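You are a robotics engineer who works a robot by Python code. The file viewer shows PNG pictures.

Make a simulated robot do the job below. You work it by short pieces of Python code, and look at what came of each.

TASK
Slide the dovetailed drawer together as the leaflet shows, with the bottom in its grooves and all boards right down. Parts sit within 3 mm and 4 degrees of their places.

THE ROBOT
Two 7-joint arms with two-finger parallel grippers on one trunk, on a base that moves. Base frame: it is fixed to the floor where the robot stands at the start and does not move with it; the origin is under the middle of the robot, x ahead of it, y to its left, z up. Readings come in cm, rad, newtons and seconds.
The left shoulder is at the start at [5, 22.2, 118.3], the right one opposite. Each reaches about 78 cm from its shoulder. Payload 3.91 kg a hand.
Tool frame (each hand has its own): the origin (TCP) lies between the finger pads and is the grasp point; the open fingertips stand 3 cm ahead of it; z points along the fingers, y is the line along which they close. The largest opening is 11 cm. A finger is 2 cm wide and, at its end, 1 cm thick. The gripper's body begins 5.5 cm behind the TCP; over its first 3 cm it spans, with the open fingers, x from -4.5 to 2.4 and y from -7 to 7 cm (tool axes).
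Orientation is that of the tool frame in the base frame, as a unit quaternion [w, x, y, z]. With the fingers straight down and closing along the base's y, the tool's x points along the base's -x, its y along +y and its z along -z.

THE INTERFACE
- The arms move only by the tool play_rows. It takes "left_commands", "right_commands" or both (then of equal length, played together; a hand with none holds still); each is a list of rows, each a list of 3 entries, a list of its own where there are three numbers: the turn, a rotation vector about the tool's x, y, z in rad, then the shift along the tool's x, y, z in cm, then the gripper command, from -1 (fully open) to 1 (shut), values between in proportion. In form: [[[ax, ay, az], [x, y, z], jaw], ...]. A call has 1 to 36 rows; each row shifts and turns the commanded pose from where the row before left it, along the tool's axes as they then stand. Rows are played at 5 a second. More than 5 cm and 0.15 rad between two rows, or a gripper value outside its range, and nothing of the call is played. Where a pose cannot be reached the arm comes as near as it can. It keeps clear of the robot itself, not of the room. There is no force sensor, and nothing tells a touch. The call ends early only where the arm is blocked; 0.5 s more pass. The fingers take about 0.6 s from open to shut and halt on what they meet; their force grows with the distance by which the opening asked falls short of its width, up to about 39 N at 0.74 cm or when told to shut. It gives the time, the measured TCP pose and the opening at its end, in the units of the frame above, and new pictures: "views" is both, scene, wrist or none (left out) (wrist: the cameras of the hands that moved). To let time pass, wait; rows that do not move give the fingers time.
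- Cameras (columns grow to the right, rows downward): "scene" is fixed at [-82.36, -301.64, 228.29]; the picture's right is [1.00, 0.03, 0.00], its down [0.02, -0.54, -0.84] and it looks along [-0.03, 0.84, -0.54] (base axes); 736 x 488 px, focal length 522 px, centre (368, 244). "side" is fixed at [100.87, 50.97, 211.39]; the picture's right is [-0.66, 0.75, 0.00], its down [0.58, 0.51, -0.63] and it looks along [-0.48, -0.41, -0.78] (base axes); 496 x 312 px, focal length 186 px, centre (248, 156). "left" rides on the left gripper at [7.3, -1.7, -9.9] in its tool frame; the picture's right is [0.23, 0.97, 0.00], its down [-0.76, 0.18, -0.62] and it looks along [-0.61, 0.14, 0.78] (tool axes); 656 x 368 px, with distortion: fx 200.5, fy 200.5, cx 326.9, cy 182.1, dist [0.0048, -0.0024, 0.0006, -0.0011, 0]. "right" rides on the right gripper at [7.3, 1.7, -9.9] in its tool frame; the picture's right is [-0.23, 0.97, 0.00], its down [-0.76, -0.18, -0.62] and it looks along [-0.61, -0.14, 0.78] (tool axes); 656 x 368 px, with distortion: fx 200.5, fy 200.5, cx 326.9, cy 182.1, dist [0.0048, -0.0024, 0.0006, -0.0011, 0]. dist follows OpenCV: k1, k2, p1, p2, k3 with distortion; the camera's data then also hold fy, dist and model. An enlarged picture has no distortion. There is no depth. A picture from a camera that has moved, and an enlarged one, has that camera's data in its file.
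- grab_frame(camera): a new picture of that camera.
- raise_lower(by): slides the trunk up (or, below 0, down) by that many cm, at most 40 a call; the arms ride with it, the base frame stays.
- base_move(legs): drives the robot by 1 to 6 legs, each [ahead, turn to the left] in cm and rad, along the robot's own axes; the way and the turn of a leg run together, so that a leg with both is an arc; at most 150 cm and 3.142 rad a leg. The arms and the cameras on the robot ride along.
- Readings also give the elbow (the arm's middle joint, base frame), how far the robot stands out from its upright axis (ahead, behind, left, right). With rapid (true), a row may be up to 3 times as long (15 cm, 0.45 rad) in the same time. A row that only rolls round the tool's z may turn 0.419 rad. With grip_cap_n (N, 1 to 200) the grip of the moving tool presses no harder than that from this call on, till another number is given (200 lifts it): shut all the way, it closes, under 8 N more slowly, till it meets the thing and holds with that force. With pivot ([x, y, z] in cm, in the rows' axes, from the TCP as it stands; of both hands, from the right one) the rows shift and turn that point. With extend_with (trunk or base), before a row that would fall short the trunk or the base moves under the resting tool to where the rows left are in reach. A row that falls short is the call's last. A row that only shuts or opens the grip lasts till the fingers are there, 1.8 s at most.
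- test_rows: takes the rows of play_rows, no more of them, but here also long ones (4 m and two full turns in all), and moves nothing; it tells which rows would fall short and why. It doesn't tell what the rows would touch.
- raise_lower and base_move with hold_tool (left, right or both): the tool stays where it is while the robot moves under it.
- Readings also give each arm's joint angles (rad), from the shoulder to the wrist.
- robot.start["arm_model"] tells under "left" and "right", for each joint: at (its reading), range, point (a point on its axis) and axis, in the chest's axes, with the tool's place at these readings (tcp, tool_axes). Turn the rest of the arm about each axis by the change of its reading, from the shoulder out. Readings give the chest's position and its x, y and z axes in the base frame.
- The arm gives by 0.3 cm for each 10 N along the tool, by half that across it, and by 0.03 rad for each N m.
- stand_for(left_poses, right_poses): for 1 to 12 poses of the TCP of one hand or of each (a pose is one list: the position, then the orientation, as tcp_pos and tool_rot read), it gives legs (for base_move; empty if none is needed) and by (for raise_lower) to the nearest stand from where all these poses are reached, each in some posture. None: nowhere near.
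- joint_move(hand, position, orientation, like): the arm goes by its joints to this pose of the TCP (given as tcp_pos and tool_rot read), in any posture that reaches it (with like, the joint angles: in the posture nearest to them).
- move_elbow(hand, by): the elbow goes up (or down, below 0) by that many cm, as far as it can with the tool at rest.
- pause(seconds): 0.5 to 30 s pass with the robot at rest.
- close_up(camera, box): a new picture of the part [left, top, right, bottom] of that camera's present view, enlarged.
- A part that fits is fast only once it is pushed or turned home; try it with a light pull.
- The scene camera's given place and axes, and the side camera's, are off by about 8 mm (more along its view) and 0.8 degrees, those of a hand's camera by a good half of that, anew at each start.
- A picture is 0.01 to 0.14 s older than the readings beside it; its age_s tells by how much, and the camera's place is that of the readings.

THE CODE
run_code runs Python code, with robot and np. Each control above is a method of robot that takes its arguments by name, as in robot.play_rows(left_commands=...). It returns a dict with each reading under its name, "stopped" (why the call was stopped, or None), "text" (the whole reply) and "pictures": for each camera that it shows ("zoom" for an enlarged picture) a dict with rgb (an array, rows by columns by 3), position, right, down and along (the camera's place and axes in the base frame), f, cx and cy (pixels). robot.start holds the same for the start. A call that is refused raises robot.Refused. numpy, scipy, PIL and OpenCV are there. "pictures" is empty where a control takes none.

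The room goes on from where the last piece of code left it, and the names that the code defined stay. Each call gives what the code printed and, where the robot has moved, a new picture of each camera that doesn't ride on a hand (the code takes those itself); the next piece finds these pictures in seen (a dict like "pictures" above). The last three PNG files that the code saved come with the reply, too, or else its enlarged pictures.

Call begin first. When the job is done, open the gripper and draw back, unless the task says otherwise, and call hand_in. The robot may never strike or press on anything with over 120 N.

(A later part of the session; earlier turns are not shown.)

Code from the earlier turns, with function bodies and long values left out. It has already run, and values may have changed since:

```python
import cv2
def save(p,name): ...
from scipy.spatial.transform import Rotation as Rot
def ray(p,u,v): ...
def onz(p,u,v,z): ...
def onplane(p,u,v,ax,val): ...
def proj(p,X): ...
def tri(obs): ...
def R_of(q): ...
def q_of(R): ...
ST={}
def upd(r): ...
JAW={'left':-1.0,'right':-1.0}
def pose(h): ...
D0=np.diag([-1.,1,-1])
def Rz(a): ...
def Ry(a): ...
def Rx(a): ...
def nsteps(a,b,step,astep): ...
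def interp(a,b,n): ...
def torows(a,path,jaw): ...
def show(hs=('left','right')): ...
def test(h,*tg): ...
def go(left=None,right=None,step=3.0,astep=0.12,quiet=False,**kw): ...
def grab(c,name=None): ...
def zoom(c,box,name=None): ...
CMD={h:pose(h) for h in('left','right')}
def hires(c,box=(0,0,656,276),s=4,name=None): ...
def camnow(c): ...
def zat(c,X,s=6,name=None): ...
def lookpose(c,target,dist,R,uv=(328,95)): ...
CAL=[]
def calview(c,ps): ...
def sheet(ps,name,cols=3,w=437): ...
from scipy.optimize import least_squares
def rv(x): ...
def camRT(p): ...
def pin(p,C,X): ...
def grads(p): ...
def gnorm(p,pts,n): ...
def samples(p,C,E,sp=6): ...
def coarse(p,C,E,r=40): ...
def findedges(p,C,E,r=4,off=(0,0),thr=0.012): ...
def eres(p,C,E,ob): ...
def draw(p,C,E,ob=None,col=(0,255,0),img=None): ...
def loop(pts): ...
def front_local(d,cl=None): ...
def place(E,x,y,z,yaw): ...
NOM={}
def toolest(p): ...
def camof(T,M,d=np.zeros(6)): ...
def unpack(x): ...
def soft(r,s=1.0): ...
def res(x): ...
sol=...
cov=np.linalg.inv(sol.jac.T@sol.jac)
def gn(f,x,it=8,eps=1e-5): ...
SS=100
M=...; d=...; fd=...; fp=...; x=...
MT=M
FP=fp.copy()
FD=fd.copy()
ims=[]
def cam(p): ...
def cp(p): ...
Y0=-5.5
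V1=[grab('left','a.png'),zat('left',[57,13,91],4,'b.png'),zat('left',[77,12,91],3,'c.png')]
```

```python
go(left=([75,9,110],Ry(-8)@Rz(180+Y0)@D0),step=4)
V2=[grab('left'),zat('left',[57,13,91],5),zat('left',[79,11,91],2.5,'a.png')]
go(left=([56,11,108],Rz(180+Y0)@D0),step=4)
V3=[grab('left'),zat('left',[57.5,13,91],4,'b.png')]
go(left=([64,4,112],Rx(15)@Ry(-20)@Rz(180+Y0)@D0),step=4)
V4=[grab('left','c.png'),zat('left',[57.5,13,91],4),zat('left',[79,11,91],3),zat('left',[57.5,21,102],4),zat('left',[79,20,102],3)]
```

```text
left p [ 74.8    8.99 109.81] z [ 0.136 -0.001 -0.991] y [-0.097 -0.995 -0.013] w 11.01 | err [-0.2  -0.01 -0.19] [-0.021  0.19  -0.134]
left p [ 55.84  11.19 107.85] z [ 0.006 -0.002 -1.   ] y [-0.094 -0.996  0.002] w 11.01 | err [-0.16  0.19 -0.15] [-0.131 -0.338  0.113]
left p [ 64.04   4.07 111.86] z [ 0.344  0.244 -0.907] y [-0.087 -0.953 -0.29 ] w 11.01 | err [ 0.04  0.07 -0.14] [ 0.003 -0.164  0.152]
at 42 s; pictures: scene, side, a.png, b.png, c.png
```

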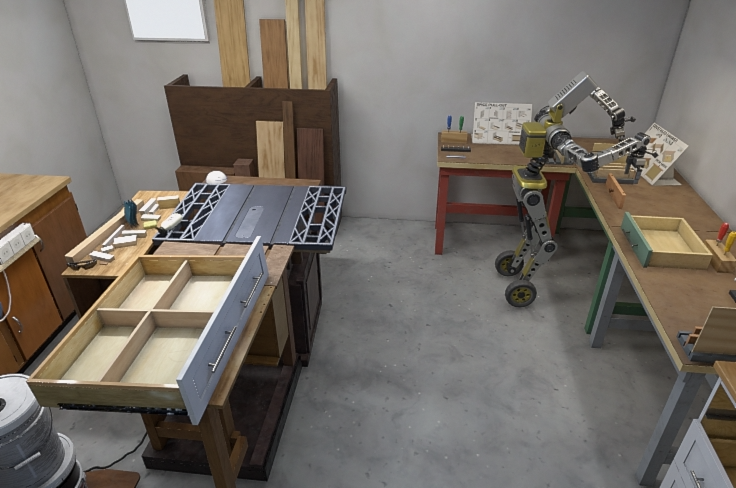

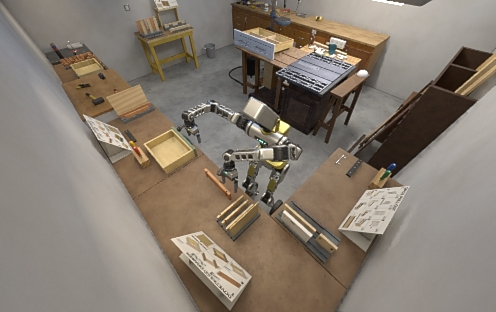

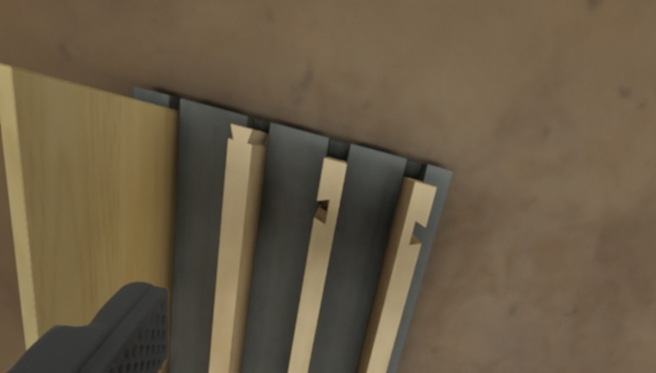

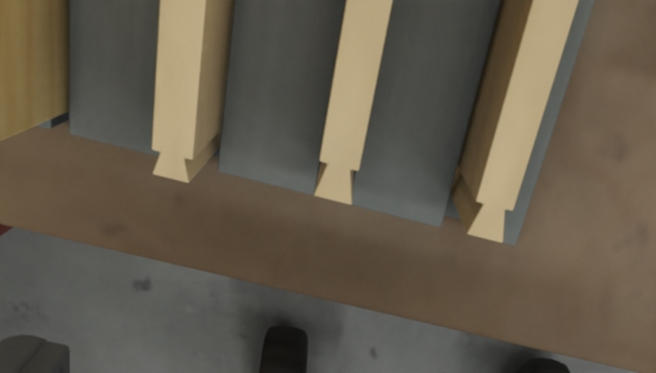

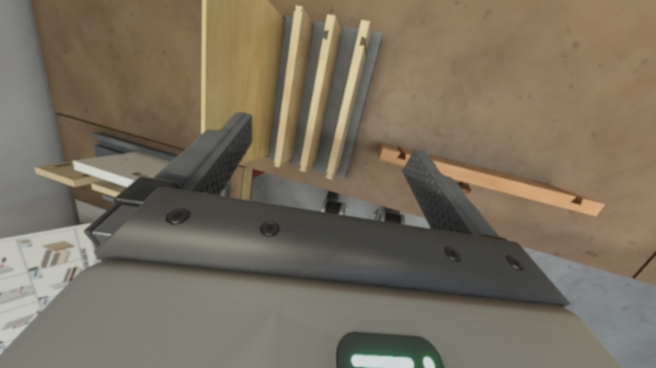

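```python
a,b,c=cp(V1[1]),cp(V3[1]),cp(V2[2])
for n,(u1,v1,u2,v2) in dict(s1a=(436,207,467,234),s1b=(462,211,503,242),s2a=(319,183,314,196),s2b=(346,188,352,204),ba=(197,170,153,174),bb=(224,175,188,182)).items():
    print(n,tri([(a,u1,v1),(b,u2,v2)]))
z=91.2
print('near');
for u,v in [(467,234),(503,242),(482,204),(505,209),(476,202),(513,210),(153,174),(188,182),(152,150),(193,159)]: print(onz(b,u,v,z))
print('far')
for u,v in [(414,181),(436,186),(427,226),(416,222),(410,244),(422,244),(326,157),(347,162),(231,124),(252,128),(227,139),(249,143)]: print(onz(c,u,v,z))
sheet(V4[1:],'a.png',2,656)
```

```text
s1a (array([56.816,  8.665, 90.957]), [0.05, 0.05])
s1b (array([56.729,  7.539, 90.901]), [0.08, 0.08])
s2a (array([57.225, 13.439, 90.82 ]), [0.06, 0.06])
s2b (array([57.174, 12.316, 90.89 ]), [0.09, 0.09])
ba (array([57.183, 18.237, 90.803]), [0.08, 0.08])
bb (array([57.111, 17.191, 90.832]), [0.06, 0.06])
near
[56.864  8.653 91.2  ]
[56.784  7.511 91.2  ]
[57.736  8.382 91.2  ]
[57.693  7.669 91.2  ]
[57.766  8.571 91.2  ]
[57.697  7.425 91.2  ]
[57.266 18.076 91.2  ]
[57.189 17.066 91.2  ]
[57.883 18.084 91.2  ]
[57.807 16.919 91.2  ]
far
[79.491  6.618 91.2  ]
[79.411  5.45  91.2  ]
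[77.505  5.531 91.2  ]
[77.623  6.152 91.2  ]
[76.513  6.269 91.2  ]
[76.593  5.621 91.2  ]
[79.975 11.188 91.2  ]
[79.892 10.121 91.2  ]
[80.762 15.882 91.2  ]
[80.727 14.873 91.2  ]
[80.119 16.074 91.2  ]
[80.087 15.004 91.2  ]
at 42 s; pictures: a.png
```

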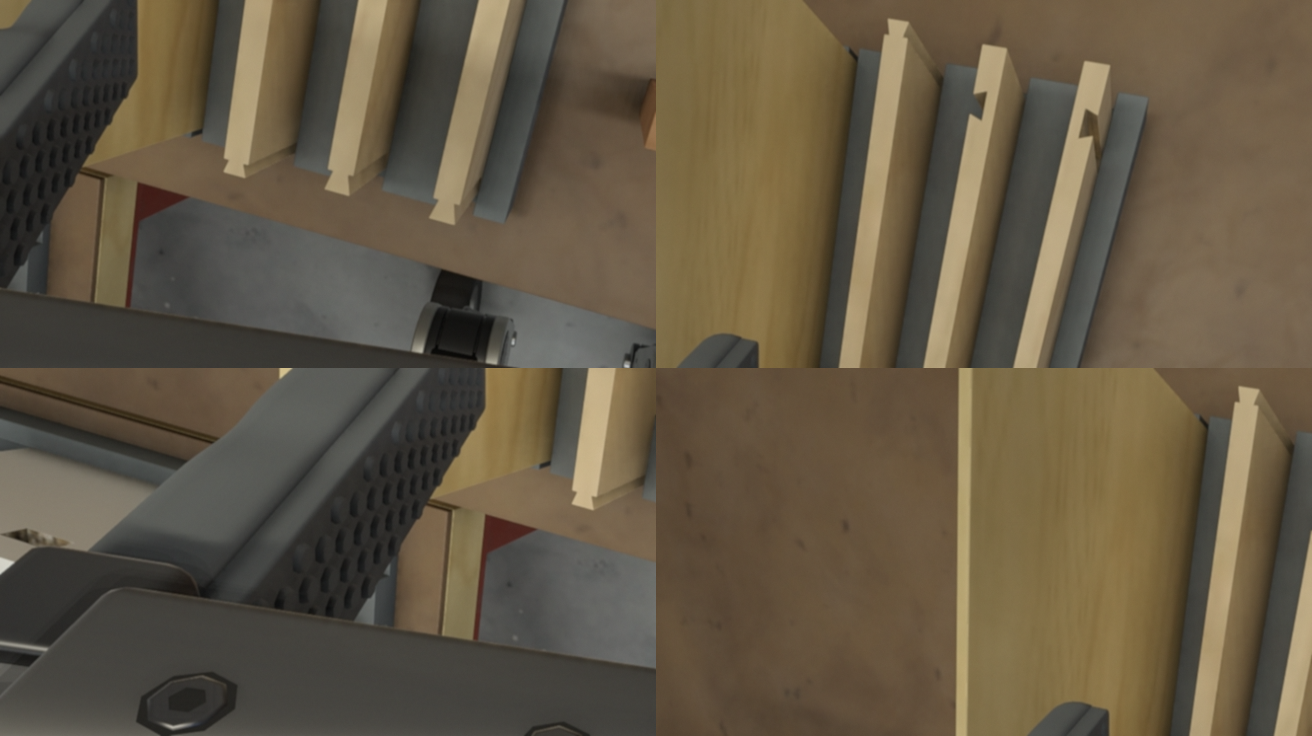

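```python
def fit(groups,model,x0,sd0,rs=(8,4,3),sp=0.07,sr=0.002,docoarse=0,name=None,cols=3,masks=None,w=437):
    """groups: list of lists of zooms taken at one pose. model(x,gi)->edges"""
    n=len(x0);x0=np.array(x0,float);sd0=np.array(sd0,float);x=np.r_[x0,np.zeros(6*len(groups))]
    Ts=[toolest(g[0]) for g in groups]
    def Cs(x): return [camof(T,MT[g[0]['hand']],x[n+6*i:n+6*i+6]) for i,(g,T) in enumerate(zip(groups,Ts))]
    for k,r in enumerate(rs):
        obs=[]
        for gi,(g,C) in enumerate(zip(groups,Cs(x))):
            E=model(x[:n],gi)
            obs.append([findedges(p,C,E,r,coarse(p,C,E,docoarse)[0] if(docoarse and k==0) else (0,0)) for p in g])
        W=None
        def raw(x):
            out=[]
            for gi,(g,C,o) in enumerate(zip(groups,Cs(x),obs)):
                E=model(x[:n],gi); out+=[eres(p,C,E,ob) for p,ob in zip(g,o)]
            return np.concatenate(out)
        def f(x): return np.r_[raw(x)*W/1.0,(x[:n]-x0)/sd0,x[n:]/np.tile([sp]*3+[sr]*3,len(groups))]
        for s in ((30,4,1.5) if k==0 else (1.5,0.6,0.5)):
            W=1/(1+(raw(x)/s)**2); x,sd=gn(f,x,2)
    e=raw(x); print('n',len(e),'med',np.median(abs(e)).round(2),'inl',(abs(e)<0.7).mean().round(2))
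    if name:
        ims=[]
        for gi,(g,C,o) in enumerate(zip(groups,Cs(x),obs)):
            ims+=[draw(p,C,model(x[:n],gi),ob) for p,ob in zip(g,o)]
        sheet(ims,name,cols,w)
    fit.C=Cs(x); fit.d=x[n:].reshape(-1,6)
    return x[:n],sd[:n]
def side_local(d,sg,z=0):
    Ls,t,dt,n,w,us,sn,sw,sd=d
    pts=[(0,-t/2),(0,-n),(-dt,-w),(-dt,w),(0,n),(0,t/2),(us-sn,t/2),(us-sw,t/2-sd),(us+sw,t/2-sd),(us+sn,t/2),(Ls,t/2),(Ls,-t/2)]
    return np.array(loop([(a,sg*b,z) for a,b in pts]),float)
def back_local(d,z=0):
    Lb,t,dt,n,w=d;h=Lb/2
    pts=[(-h,-t/2),(-h,-n),(-h-dt,-w),(-h-dt,w),(-h,n),(-h,t/2),(h,t/2),(h,n),(h+dt,w),(h+dt,-w),(h,-n),(h,-t/2)]
    return np.array(loop([(a,b,z) for a,b in pts]),float)
def m_rack(x,gi):
    return np.concatenate([place(side_local(x[12:21],-1),*x[0:4]),place(side_local(x[12:21],1),*x[4:8]),place(back_local(x[21:26]),*x[8:12]),place(front_local(FD),*FP)])
x0=[57.65,8.02,90.9,-5.3, 58.08,12.8,90.9,-5.3, 69,16.6,90.85,-5.3, 22,1.2,.9,.36,.6,19.5,.42,.58,.65, 22.6,1.2,.65,.36,.54]
xr,sd=fit([V1[1:],V2[1:],V3[1:],V4[1:3]],m_rack,x0,[1,1,1,2]*3+[1,.2,.2,.2,.2,1,.2,.2,.2,1,.2,.2,.2,.2],rs=(6,4,3,3),docoarse=15,name='a.png')
print(xr[:12].reshape(3,4),xr[12:21],xr[21:],sd,fit.d,sep='\n')
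```

```text
n 1292 med 0.1 inl 0.98
[[57.621  8.033 90.99  -5.469]
 [58.076 12.787 90.994 -5.462]
 [68.934 16.55  90.987 -5.471]]
[21.898  1.195  0.895  0.352  0.586 19.508  0.379  0.597  0.634]
[22.439  1.192  0.63   0.339  0.552]
[0.187 0.032 0.115 0.062 0.187 0.042 0.116 0.062 0.035 0.052 0.124 0.062 0.196 0.005 0.181 0.048 0.012 0.192 0.031 0.032 0.014 0.363 0.007 0.177 0.062 0.019]
[[-0.072 -0.057 -0.03  -0.001  0.001  0.   ]
 [-0.004 -0.019  0.029 -0.     0.001 -0.   ]
 [-0.028  0.042  0.026  0.001  0.    -0.   ]
 [-0.046  0.017  0.019  0.     0.001  0.   ]]
at 42 s; pictures: a.png
```

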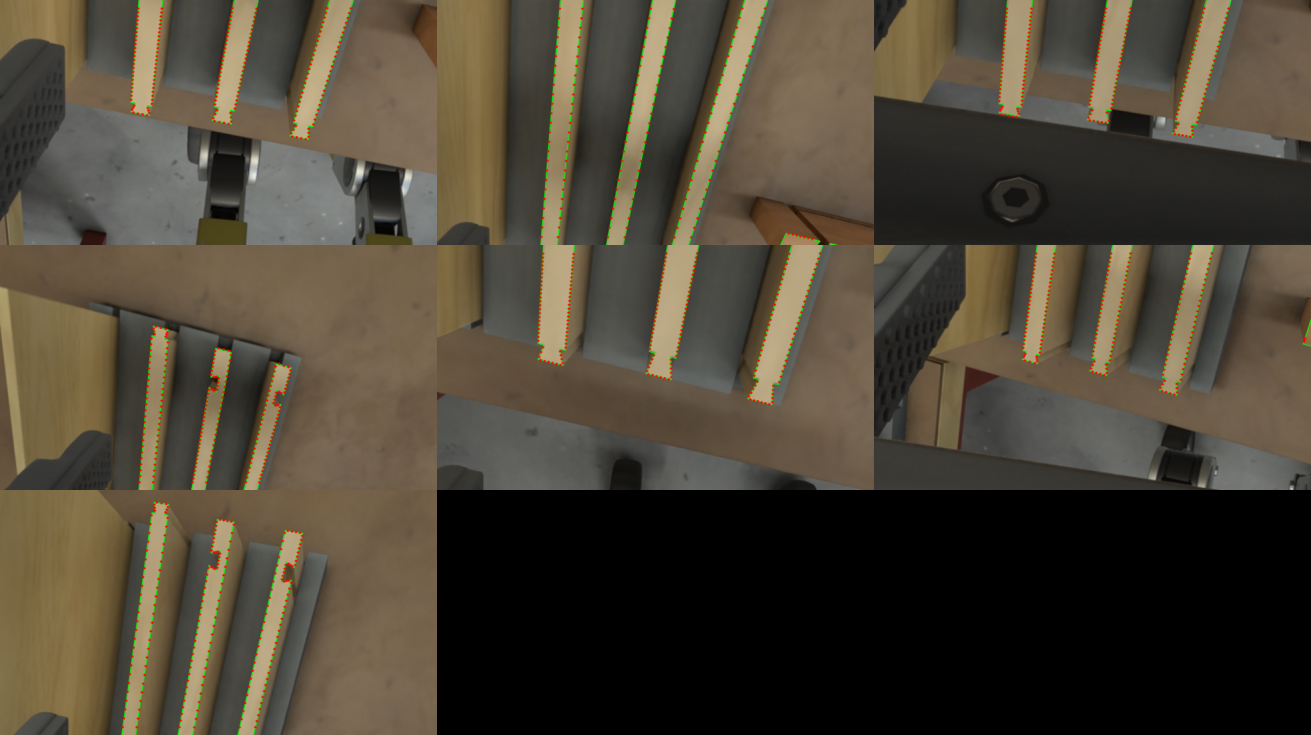

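```python
SD=xr[12:21].copy();BD=xr[21:26].copy();S1=xr[0:4].copy();S2=xr[4:8].copy();BK=xr[8:12].copy()
def jaw(h,w,**kw):
    JAW[h]=1.0 if w<=0 else float(np.clip(1-2*w/11,-1,1))
    r=upd(robot.play_rows(**{h+'_commands':[[[0,0,0],[0,0,0],JAW[h]]]*2},**kw)); print(h,'width',ST[h+'_width'],r['stopped'])
Y0=-5.47; RY=Rz(Y0)
g1=S1[:3]+RY@[10.5,0,-0.7]
RL=Rz(180+Y0)@D0
jaw('left',3.2)
go(left=(g1+[0,0,19],RL))
go(left=(g1+[0,0,7],RL))
print(ST['left_elbow'],ST['left_joint angles'],ST['right_joint angles'])
Rv=Rz(60)@Ry(-45)@D0
ps=lookpose('right',g1+[0,0,12],38,Rv);print(ps[0])
test('right',([52,-35,112],Rz(-90)@D0),([52,-30,112],D0),ps)
```

```text
left width 3.2 None
left p [ 68.12   7.16 109.29] z [-0.002 -0.002 -1.   ] y [-0.098 -0.995  0.002] w 3.2 | err [ 0.047  0.128 -0.   ] [-0.109  0.12  -0.146]
left p [68.15  7.06 97.23] z [ 0.002  0.002 -1.   ] y [-0.096 -0.995 -0.002] w 3.2 | err [ 0.077  0.028 -0.06 ] [ 0.109 -0.12  -0.032]
[50.33, 27.22, 126.68] [1.902, 0.218, -2.183, 1.335, -1.094, 1.161, 0.815] [2.363, 1.491, -1.995, 1.799, -1.422, 1.909, 0.325]
[ 57.595 -10.493 119.367]
every row is in reach
at 46 s; pictures: scene, side
```

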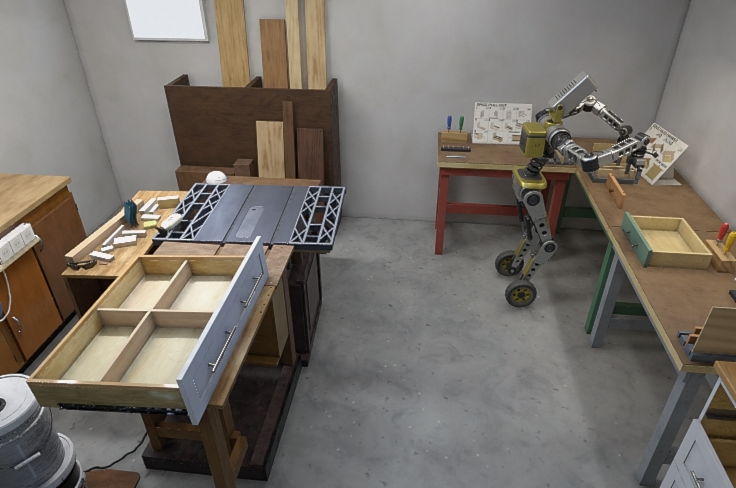

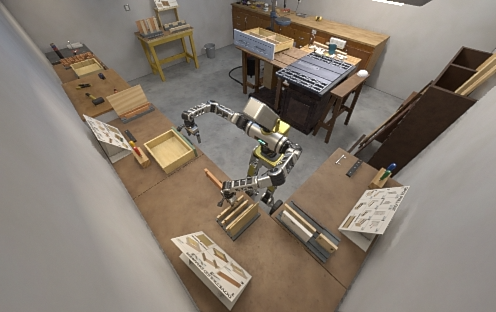

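```python
ps=lookpose('right',g1+[0,0,8],38,Rz(35)@Ry(-42)@D0,uv=(380,100));print(ps[0])
go(right=([52,-35,112],Rz(-90)@D0),step=4,astep=.14);go(right=([52,-30,112],D0),step=4,astep=.14);go(right=ps,step=4,astep=.14)
print(ST['right_elbow'],ST['right_joint angles'])
p=grab('right','a.png'); zat('right',g1+[0,0,10],2,'b.png')
p=grab('left','c.png')
```

```text
[ 56.013 -11.441 113.852]
right p [ 52.   -34.96 111.99] z [ 0.  0. -1.] y [1.    0.003 0.   ] w 10.98 | err [ 0.    0.04 -0.01] [ 0.    -0.     0.162]
right p [ 51.93 -29.92 112.05] z [ 0.002 -0.002 -1.   ] y [-0.002  1.    -0.002] w 10.98 | err [-0.07  0.08  0.05] [-0.115 -0.115  0.115]
right p [ 56.09 -11.48 113.78] z [ 0.551  0.384 -0.741] y [-0.571  0.821  0.001] w 10.98 | err [ 0.077 -0.039 -0.072] [ 0.136 -0.11  -0.171]
[36.76, -46.54, 128.16] [2.18, 1.005, -1.81, 2.377, -1.695, 1.018, -2.253]
at 53 s; pictures: scene, side, a.png, b.png, c.png
```

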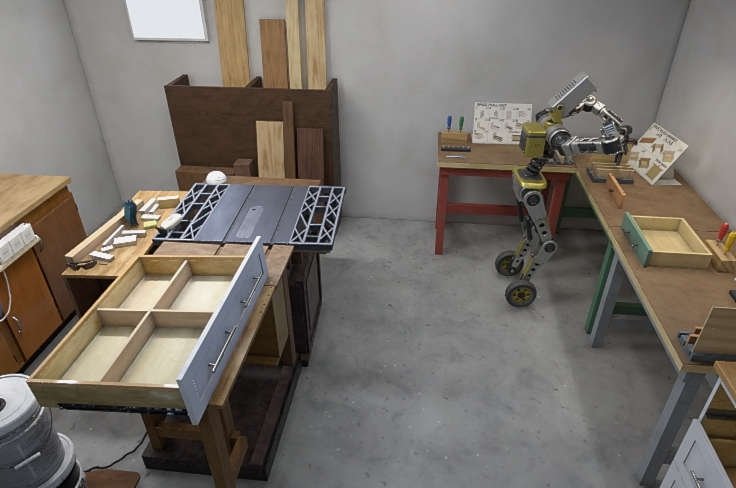

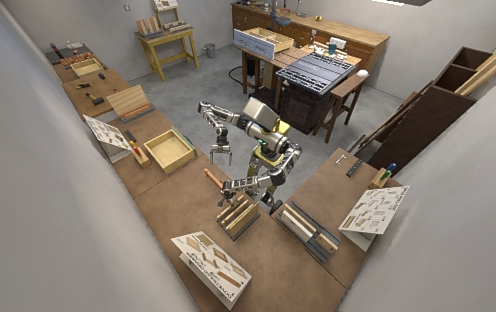

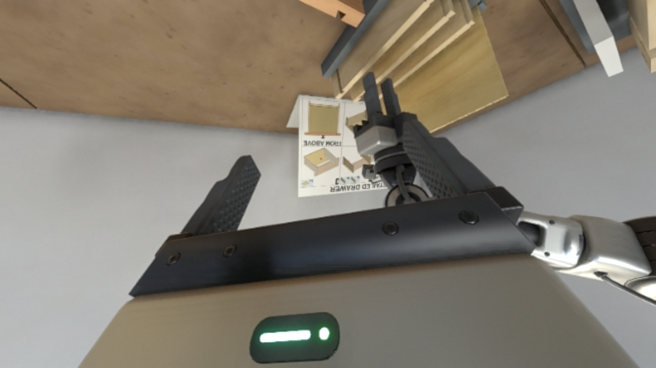

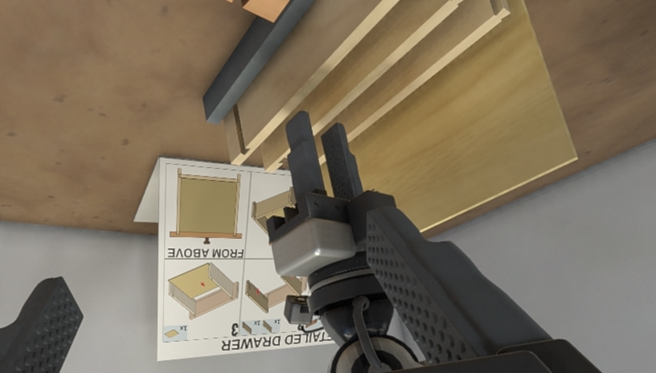

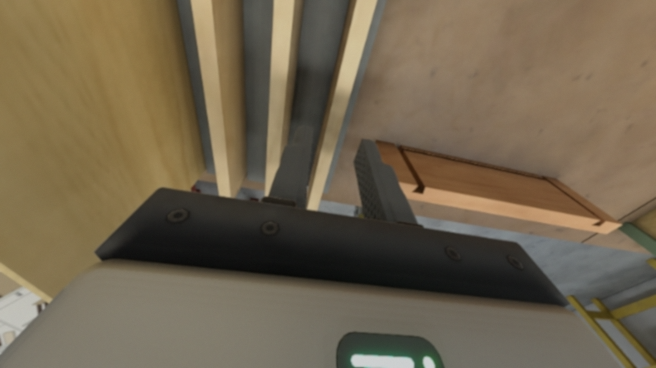

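```python
go(left=(g1+[0,-0.08,0],RL),step=1.5)
zat('right',g1+[0,0,3],3,'a.png')
jaw('left',0)
show(['left'])
zat('right',g1+[0,0,3],3,'b.png');grab('left','c.png')
```

```text
left p [68.04  7.01 90.2 ] z [ 0.002 -0.    -1.   ] y [-0.096 -0.995 -0.   ] w 3.2 | err [-0.033  0.058 -0.09 ] [-0.005 -0.114 -0.032]
left width 1.14 None
left p [68.03  7.05 90.2 ] z [ 0.002  0.002 -1.   ] y [-0.096 -0.995 -0.002] w 1.14 | err [-0.043  0.098 -0.09 ] [ 0.109 -0.12  -0.032]
at 56 s; pictures: scene, side, a.png, b.png, c.png
```

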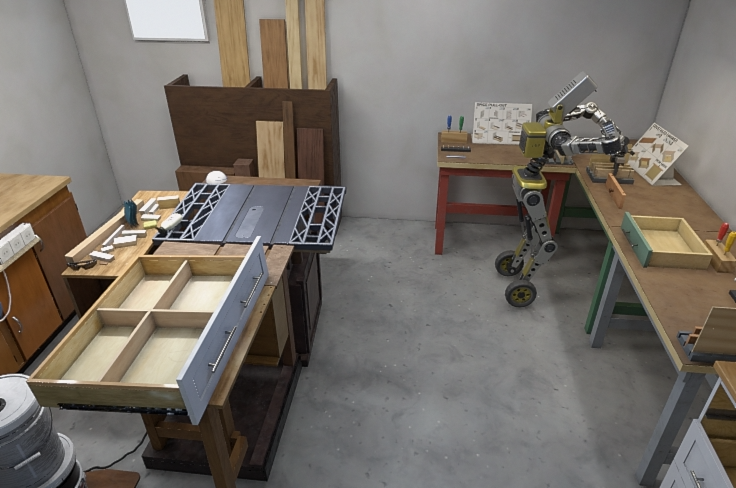

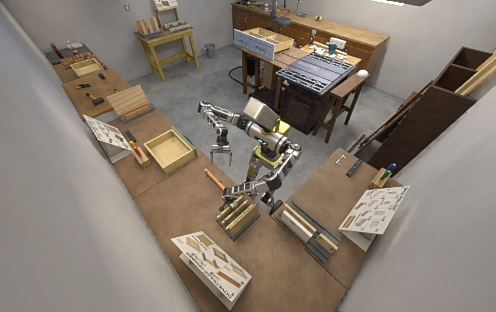

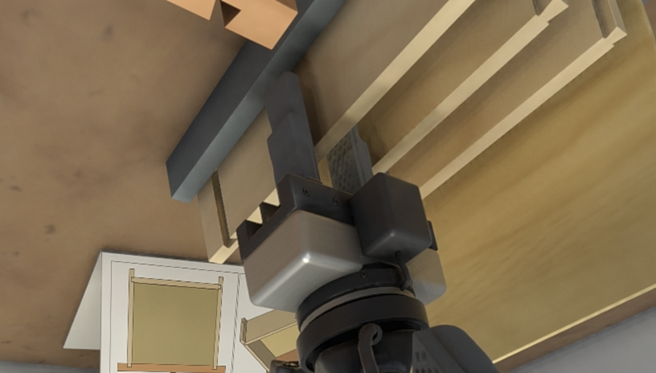

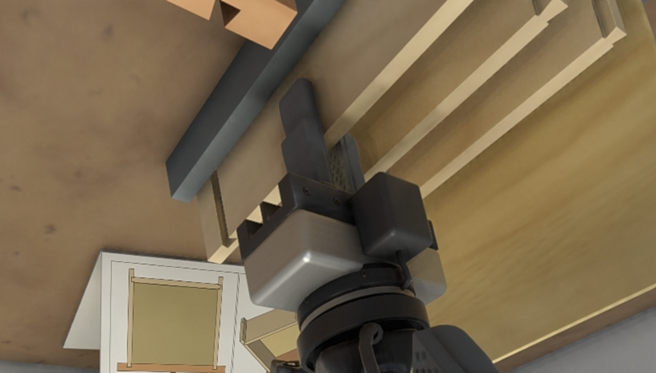

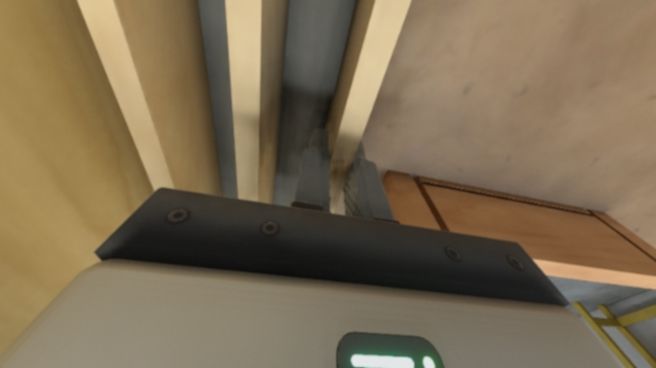

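```python
go(left=(CMD['left'][0]+[0,0,4],RL),step=1.0)
go(left=(CMD['left'][0]+[0,0,8],RL),step=2)
ps=lookpose('right',[66,7,98],34,Rz(50)@Ry(-50)@D0,uv=(340,80));print(ps[0])
test('right',ps)
```

```text
left p [67.96  7.08 94.33] z [ 0.002 -0.    -1.   ] y [-0.096 -0.995 -0.   ] w 1.14 | err [-0.113  0.128  0.04 ] [-0.005 -0.114 -0.032]
left p [ 67.96   7.07 102.2 ] z [ 0.002  0.002 -1.   ] y [-0.096 -0.995 -0.002] w 1.14 | err [-0.113  0.118 -0.09 ] [ 0.109 -0.12  -0.032]
[ 56.358  -7.787 112.996]
every row is in reach
at 58 s; pictures: scene, side
```

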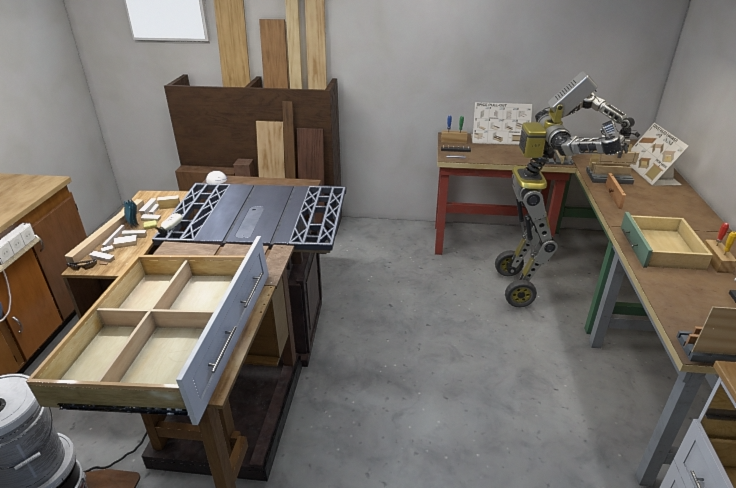

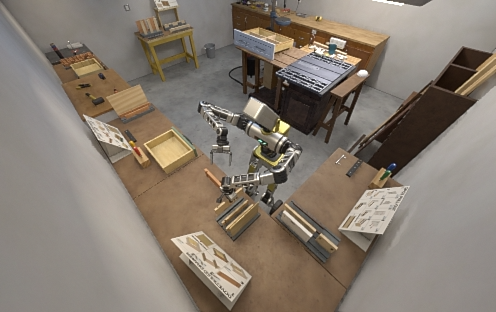

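```python
go(right=ps)
grab('right','a.png')
W1=[zat('right',[58,8,98],3.5,'b.png'),zat('right',[78,6,98],4,'c.png')]
```

```text
right p [ 56.47  -7.83 113.06] z [ 0.494  0.584 -0.644] y [-0.765  0.644 -0.002] w 10.98 | err [ 0.112 -0.043  0.064] [-0.164 -0.041 -0.099]
at 59 s; pictures: scene, side, a.png, b.png, c.png
```

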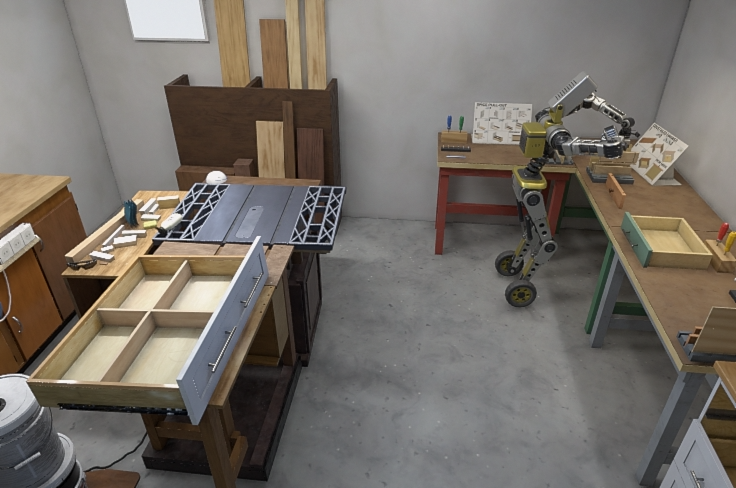

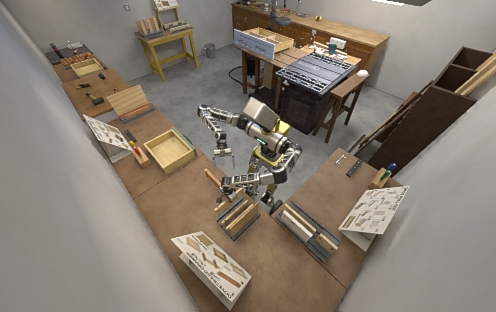

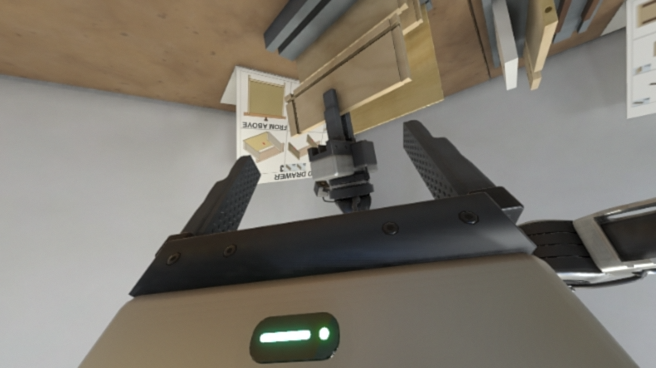

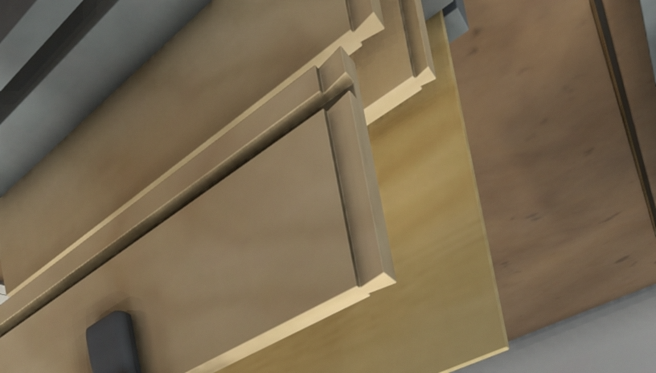

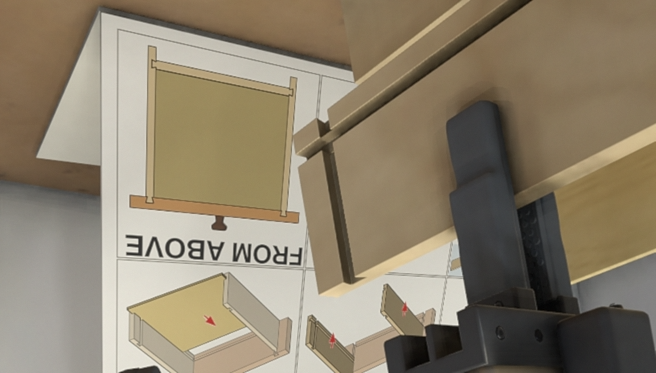

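```python
def inpoly(P,poly):
    x,y=P[:,0,None],P[:,1,None];a=poly;b=np.roll(poly,-1,0)
    c=((a[:,1]>y)!=(b[:,1]>y))&(x<(b[:,0]-a[:,0])*(y-a[:,1])/(b[:,1]-a[:,1]+1e-12)+a[:,0])
    return c.sum(1)%2==1
def hidden(O,X,objs,eps=0.04):
    hid=np.zeros(len(X),bool)
    for ob in objs:
        o=(O-ob['t'])@ob['R'];D=(X-ob['t'])@ob['R']-o;L=np.linalg.norm(D,axis=1);tm=1-eps/L
        for poly,z0,z1 in ob['P']:
            poly=np.array(poly,float)
            for z in(z0,z1):
                t=(z-o[2])/(D[:,2]+1e-12); hid|=(t>0)&(t<tm)&inpoly(o[:2]+D[:,:2]*t[:,None],poly)
            e=np.roll(poly,-1,0)-poly;w=poly-o[:2]
            den=D[:,0,None]*e[:,1]-D[:,1,None]*e[:,0]+1e-12
            t=(w[:,0]*e[:,1]-w[:,1]*e[:,0])/den; s=(w[:,0]*D[:,1,None]-w[:,1]*D[:,0,None])/den; zz=o[2]+t*D[:,2,None]
            hid|=((t>0)&(t<tm[:,None])&(s>=0)&(s<=1)&(zz>z0)&(zz<z1)).any(1)
    return hid
def rect(x0,x1,y0,y1): return [(x0,y0),(x1,y0),(x1,y1),(x0,y1)]
def gripobj(T,w):
    w=w/2;P=[(rect(-1.15,1.15,w,w+1.2),-5.5,3.1),(rect(-1.15,1.15,-w-1.2,-w),-5.5,3.1),(rect(-1.3,1.3,w,w+2.0),-5.5,0),(rect(-1.3,1.3,-w-2,-w),-5.5,0),(rect(-2.6,2.6,-6.5,6.5),-13,-5.3),(rect(-4.6,0,-3,3),-11,-5.3)]
    return dict(E=np.zeros((0,2,3)),P=P,t=T[0],R=T[1])
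def Eof(objs): return np.concatenate([o['E']@o['R'].T+o['t'] for o in objs])
VIS=[None]
def samples(p,C,E,sp=6):
    out=[];Xs=[];Hh,W=p['rgb'].shape[:2];ts=np.linspace(0,1,500)
    for i,(A,B) in enumerate(E):
        X=A+(B-A)*ts[:,None]; zc=(X-C[0])@C[1][:,2]
        uv=pin(p,C,X); ok=(zc>2)&(uv[:,0]>8)&(uv[:,0]<W-8)&(uv[:,1]>8)&(uv[:,1]<Hh-8)
        if ok.sum()<3: continue
        X=X[ok];uv=uv[ok];a,b=uv[0],uv[-1]; L=np.linalg.norm(b-a)
        if L<11: continue
        t=(b-a)/L; n=np.array([-t[1],t[0]]); k=int(min(25,max(3,L/sp))); ss=np.linspace(4,L-4,k); dd=(uv-a)@t
        Xs.append(np.stack([np.interp(ss,dd,X[:,j]) for j in range(3)],1))
        for s in ss: out.append((i,*(a+t*s),*n))
    out=np.array(out).reshape(-1,5)
    if VIS[0] is not None and len(out): out=out[~hidden(C[0],np.concatenate(Xs),VIS[0])]
    return out
def draw3(p,C,objs,ob=None,col=(0,255,0)):
    im=p['rgb'].copy();E=Eof(objs);Hh,W=im.shape[:2]
    for A,B in E:
        n=int(max(6,np.linalg.norm(B-A)*8));X=A+(B-A)*np.linspace(0,1,n)[:,None]
        uv=pin(p,C,X);ok=((X-C[0])@C[1][:,2]>2)&(abs(uv)<3000).all(1)
        if not (ok&(uv[:,0]>-50)&(uv[:,0]<W+50)&(uv[:,1]>-50)&(uv[:,1]<Hh+50)).any(): continue
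        ok&=~hidden(C[0],X,objs);q=(uv*16).astype(int).tolist()
        for i in range(n-1):
            if ok[i] and ok[i+1]: cv2.line(im,tuple(q[i]),tuple(q[i+1]),col,1,cv2.LINE_AA,4)
    if ob is not None:
        for _,u,v in ob: cv2.circle(im,(int(u*16),int(v*16)),16,(255,0,0),-1,cv2.LINE_AA,4)
    return im
def occl(p): return [gripobj(T,w) for T,w in p.get('grips',[])]
_zoom0=zoom
def zoom(c,box,name=None):
    p=_zoom0(c,box,name); p['grips']=[(pose(h),ST[h+'_width']) for h in('left','right')]; p['cmds']=dict(CMD); p['tools']={h:pose(h) for h in('left','right')}; return p
def fit3(groups,model,x0,sd0,rs=(8,4,3),sp=0.07,sr=0.002,docoarse=0,name=None,cols=2,w=656,thr=0.008):
    n=len(x0);x0=np.array(x0,float);sd0=np.array(sd0,float);x=np.r_[x0,np.zeros(6*len(groups))]
    Ts=[toolest(g[0]) for g in groups]
    def Cs(x): return [camof(T,MT[g[0]['hand']],x[n+6*i:n+6*i+6]) for i,(g,T) in enumerate(zip(groups,Ts))]
    for k,r in enumerate(rs):
        obs=[]
        for gi,(g,C) in enumerate(zip(groups,Cs(x))):
            O=model(x[:n],gi);E=Eof(O);VIS[0]=O+occl(g[0])
            obs.append([findedges(p,C,E,r,coarse(p,C,E,docoarse)[0] if(docoarse and k==0) else (0,0),thr) for p in g])
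        VIS[0]=None
        def raw(x):
            out=[]
            for gi,(g,C,o) in enumerate(zip(groups,Cs(x),obs)):
                E=Eof(model(x[:n],gi)); out+=[eres(p,C,E,ob) for p,ob in zip(g,o)]
            return np.concatenate(out)
        def f(x): return np.r_[raw(x)*W/1.0,(x[:n]-x0)/sd0,x[n:]/np.tile([sp]*3+[sr]*3,len(groups))]
        for s in ((20,4,1.5) if k==0 else (2,0.8,0.6)):
            W=1/(1+(raw(x)/s)**2); x,sd=gn(f,x,2)
    e=raw(x); print('n',len(e),'med',np.median(abs(e)).round(2),'inl',(abs(e)<0.7).mean().round(2))
    if name:
        ims=[]
        for gi,(g,C,o) in enumerate(zip(groups,Cs(x),obs)):
            ims+=[draw3(p,C,model(x[:n],gi)+occl(p),ob) for p,ob in zip(g,o)]
        sheet(ims,name,min(cols,len(ims)),w)
    fit3.C=Cs(x); fit3.d=x[n:].reshape(-1,6)
    return x[:n],sd[:n]
def RT(x):
    return dict(t=np.array(x[:3],float),R=Rz(x[3])@(Ry(x[4])@Rx(x[5]) if len(x)>4 else np.eye(3)))
def ring(poly,z): return loop([(a,b,z) for a,b in poly])
def side_geo(sg,G,d=None):
    Ls,t,dt,n,w,us,sn,sw,sd=SD if d is None else d; Hh,g0,g1,gd=G
    pts=[(0,-t/2),(0,-n),(-dt,-w),(-dt,w),(0,n),(0,t/2),(us-sn,t/2),(us-sw,t/2-sd),(us+sw,t/2-sd),(us+sn,t/2),(Ls,t/2),(Ls,-t/2)]
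    thin=[(0,-t/2),(0,-n),(-dt,-w),(-dt,t/2-gd),(Ls,t/2-gd),(Ls,-t/2)]
    E=ring(pts,0)+ring(pts,Hh)
    for a,b in pts:
        E+=[((a,b,0),(a,b,g0)),((a,b,g1),(a,b,Hh))] if b>t/2-gd else [((a,b,0),(a,b,Hh))]
    for z in(g0,g1):
        for i in(3,5,9): E.append(((*pts[i],z),(*pts[i+1],z)))
        for u in(-dt,Ls): E.append(((u,t/2-gd,z),(u,t/2,z)))
    E+=[((-dt,t/2-gd,g0),(Ls,t/2-gd,g0)),((Ls,t/2-gd,g0),(Ls,t/2-gd,g1)),((-dt,t/2-gd,g0),(-dt,t/2-gd,g1))]
    m=np.array([1,sg]);pts=np.array(pts)*m;thin=np.array(thin)*m
    return dict(E=np.array(E,float)*[1,sg,1],P=[(pts,0,g0),(thin,g0,g1),(pts,g1,Hh)])
def front_geo(Hh,g0=1.0,g1=1.6):
    # origin: inner face, middle, at the level of the TOP; body hangs Hh below
    pts=front_local(FD)[:,0,:2];E=ring(pts,0)+ring(pts,-Hh)
    for i,(a,b) in enumerate(pts): E+=[((a,b,0),(a,b,-Hh+g1)),((a,b,-Hh+g0),(a,b,-Hh))] if i in(5,6) else [((a,b,0),(a,b,-Hh))]
    for z in(g0,g1): E.append(((*pts[5],z-Hh),(*pts[6],z-Hh)))
    return dict(E=np.array(E,float),P=[(pts,-Hh,0),(rect(-4.5,-FD[1],-1.3,1.3),-Hh/2-1.3,-Hh/2+1.3)])
for p in W1: p['grips']=[(pose(h),ST[h+'_width']) for h in('left','right')]
q=cp(W1[0]); n_=RY@[0,1,0]
def onpl(q,u,v,P0,n):
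    o,d=ray(q,u,v);return o+d*((P0-o)@n)/(d@n)
for u,v in [(357,287),(316,66),(321,91),(325,110)]: print(RY.T@(onpl(q,u,v,S1[:3]-0.6*n_,n_)-S1[:3]))
```

```text
[-0.069 -0.6   11.771]
[-0.106 -0.6    3.818]
[-0.114 -0.6    4.737]
[-0.126 -0.6    5.437]
at 59 s; pictures: none, as the robot has not moved
```

```python
def m(x,gi): return [dict(**side_geo(-1,x[6:10]),**RT(x[:6]))]
xs,sd=fit3([W1],m,[S1[0]-.1,S1[1],S1[2]+12-8,Y0,0,0,8,.92,1.6,.55],[.3,.3,.3,.5,.5,.5,.3,.2,.2,.2],docoarse=12,name='a.png')
print(xs,sd,sep='\n')
```

```text
Traceback (most recent call last):
  File "code31", line 3, in <module>
    xs,sd=fit3([W1],m,[S1[0]-.1,S1[1],S1[2]+12-8,Y0,0,0,8,.92,1.6,.55],[.3,.3,.3,.5,.5,.5,.3,.2,.2,.2],docoarse=12,name='a.png')
          ~~~~^^^^^^^^^^^^^^^^^^^^^^^^^^^^^^^^^^^^^^^^^^^^^^^^^^^^^^^^^^^^^^^^^^^^^^^^^^^^^^^^^^^^^^^^^^^^^^^^^^^^^^^^^^^^^^^^^^
  File "code30", line 72, in fit3
    W=1/(1+(raw(x)/s)**2); x,sd=gn(f,x,2)
            ~~~^^^
  File "code30", line 68, in raw
    E=Eof(model(x[:n],gi)); out+=[eres(p,C,E,ob) for p,ob in zip(g,o)]
                                  ~~~~^^^^^^^^^^
  File "code18", line 49, in eres
    return (N[i,0]*(ob[:,1]-p['cx'])+N[i,1]*(ob[:,2]-p['cy'])+N[i,2]*p['f'])
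            ~^^^^^
IndexError: index 52 is out of bounds for axis 0 with size 49
at 59 s; pictures: none, as the robot has not moved
```

```python
def side_geo(sg,G,d=None):
    Ls,t,dt,n,w,us,sn,sw,sd=SD if d is None else d; Hh,g0,g1,gd=G
    pts=[(0,-t/2),(0,-n),(-dt,-w),(-dt,w),(0,n),(0,t/2),(us-sn,t/2),(us-sw,t/2-sd),(us+sw,t/2-sd),(us+sn,t/2),(Ls,t/2),(Ls,-t/2)]
    thin=[(0,-t/2),(0,-n),(-dt,-w),(-dt,t/2-gd),(Ls,t/2-gd),(Ls,-t/2)]
    E=ring(pts,0)+ring(pts,Hh)
    for i,(a,b) in enumerate(pts):
        E+=[((a,b,0),(a,b,g0)),((a,b,g1),(a,b,Hh))] if i in(3,4,5,6,9,10) else [((a,b,0),(a,b,Hh))]
    for z in(g0,g1):
        for i in(3,5,9): E.append(((*pts[i],z),(*pts[i+1],z)))
        for u in(-dt,Ls): E.append(((u,t/2-gd,z),(u,t/2,z)))
    E+=[((-dt,t/2-gd,g0),(Ls,t/2-gd,g0)),((Ls,t/2-gd,g0),(Ls,t/2-gd,g1)),((-dt,t/2-gd,g0),(-dt,t/2-gd,g1))]
    m=np.array([1,sg]);pts=np.array(pts)*m;thin=np.array(thin)*m
    return dict(E=np.array(E,float)*[1,sg,1],P=[(pts,0,g0),(thin,g0,g1),(pts,g1,Hh)])
xs,sd=fit3([W1],m,[S1[0]-.1,S1[1],S1[2]+12-8,Y0,0,0,8,.92,1.6,.55],[.3,.3,.3,.5,.5,.5,.3,.2,.2,.2],docoarse=12,name='a.png')
print(xs,sd,sep='\n')
```

```text
n 523 med 0.2 inl 0.83
[57.474  7.871 94.643 -5.193  0.178  0.119  8.17   1.27   1.82   0.753]
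[0.086 0.098 0.089 0.161 0.133 0.206 0.027 0.013 0.012 0.017]
at 59 s; pictures: a.png
```

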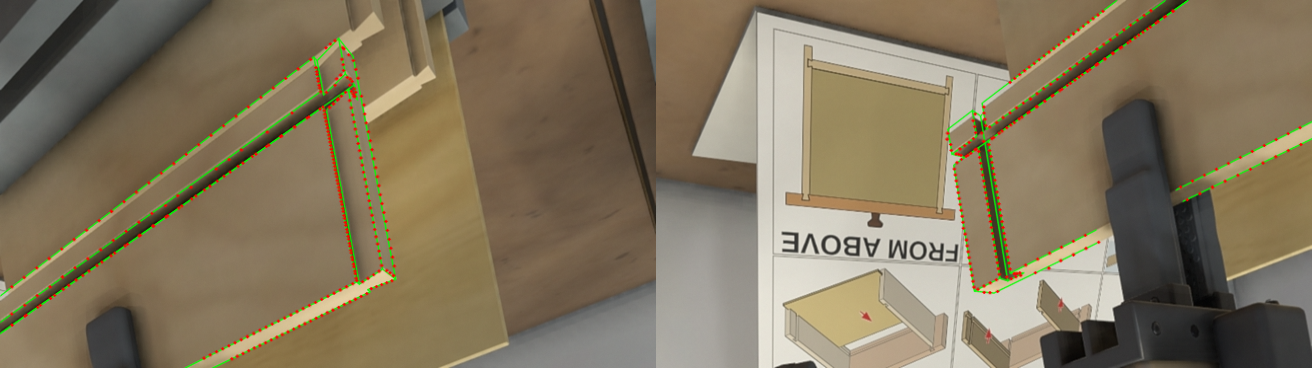

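```python
FT=np.array([FP[0],FP[1],FP[2]+8.85]); SS_=FD[3]
slotL=FT+RY@[0,SS_,0]; print(slotL)
ps2=lookpose('right',slotL+[0,0,1],24,Rz(95)@Ry(-48)@D0,uv=(328,70));print(ps2[0])
ps1=lookpose('right',slotL+[0,0,1],24,Rz(Y0+8)@Ry(-42)@D0,uv=(328,60));print(ps1[0])
off1=np.array([68.073,6.952,90.29])-np.array([S1[0],S1[1],S1[2]-8])
hov=slotL+RY@[0.06,0,1.5]+off1;print(hov)
test('right',([55,-18,113],Rz(60)@Ry(-50)@D0),ps2,([55,-18,113],Rz(60)@Ry(-50)@D0),ps1)
test('left',([hov[0],hov[1],102.3],RL),(hov,RL),(hov-[0,0,10.4],RL))
```

```text
[62.862 -2.754 91.283]
[ 64.496 -10.359 103.854]
[ 57.01   -4.174 105.267]
[ 73.374  -3.841 100.083]
right hand would fall short: row 1, 2, 3, 4, 5 (row 1: joint 7 at its end (1 is at the shoulder); short by 4.1 cm and 0.07 rad; another posture of the arm reaches the last pose; with extend_with the robot looks for a place from which the rows are in reach)
every row is in reach
at 59 s; pictures: scene, side
```

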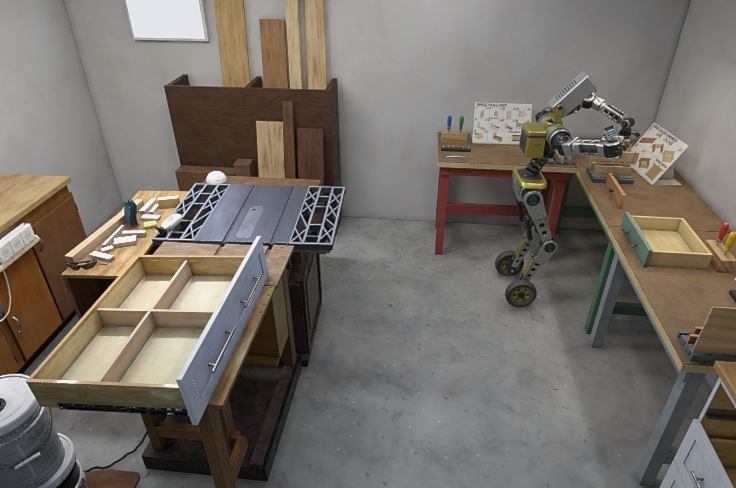

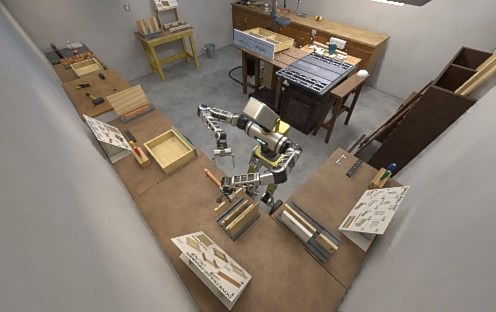

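```python
print(ST['right_joint angles'])
ps2=lookpose('right',slotL+[0,0,1],25,Rz(-5)@Rx(52)@Ry(8)@D0,uv=(328,80));print(ps2[0])
mid=(np.array([54,-16,110.]),Rz(10)@Rx(25)@Ry(-25)@D0)
test('right',mid,ps2)
test('right',mid,ps1)
```

```text
[2.049, 1.007, -1.799, 2.36, -1.765, 0.766, -2.47]
[ 66.172 -14.427 100.227]
every row is in reach
every row is in reach
at 59 s; pictures: scene, side
```

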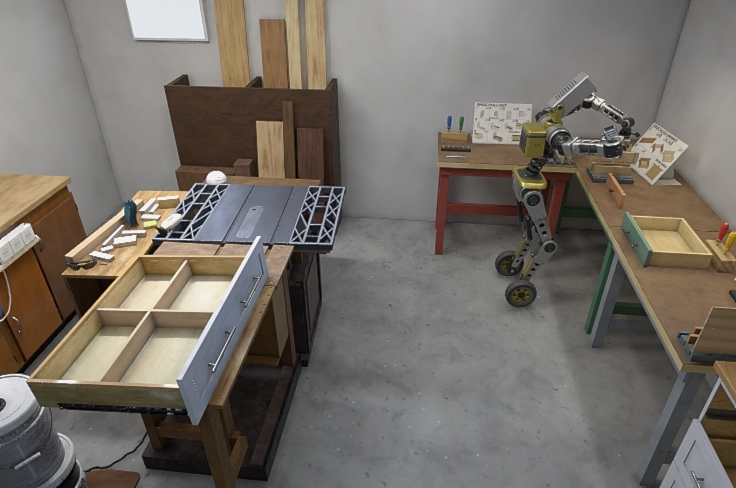

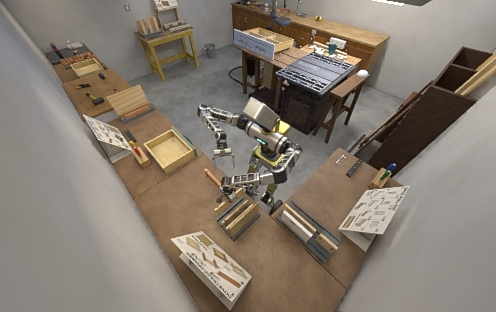

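```python
jaw('right',1.0)
go(right=mid)
go(left=([hov[0],hov[1],102.3],RL),step=2)
go(left=(hov,RL),step=1)
go(right=ps2)
grab('right','b.png')
A2=[zat('right',slotL+[0,0,0.5],6),zat('right',slotL+[0,0,7],5),zat('right',slotL+[18,-2,5],3),zat('right',slotL+[0,0,-7],5)]
sheet(A2,'a.png',2,656)
```

```text
right width 0.98 None
right p [ 54.07 -16.06 109.86] z [ 0.349  0.453 -0.82 ] y [-0.159  0.891  0.424] w 0.98 | err [ 0.07 -0.06 -0.14] [ 0.12  -0.015  0.094]
left p [ 73.23  -3.8  102.17] z [-0.002  0.    -1.   ] y [-0.1   -0.995  0.   ] w 0.01 | err [-0.144  0.041 -0.13 ] [ 0.005  0.114 -0.261]
left p [73.36 -3.71 99.91] z [ 0.002  0.002 -1.   ] y [-0.096 -0.995 -0.002] w 0.01 | err [-0.014  0.131 -0.173] [ 0.109 -0.12  -0.032]
right p [ 66.25 -14.28 100.26] z [-0.07   0.793 -0.606] y [0.052 0.609 0.791] w 0.98 | err [0.078 0.147 0.033] [ 0.301 -0.083  0.016]
at 67 s; pictures: scene, side, b.png, a.png
```

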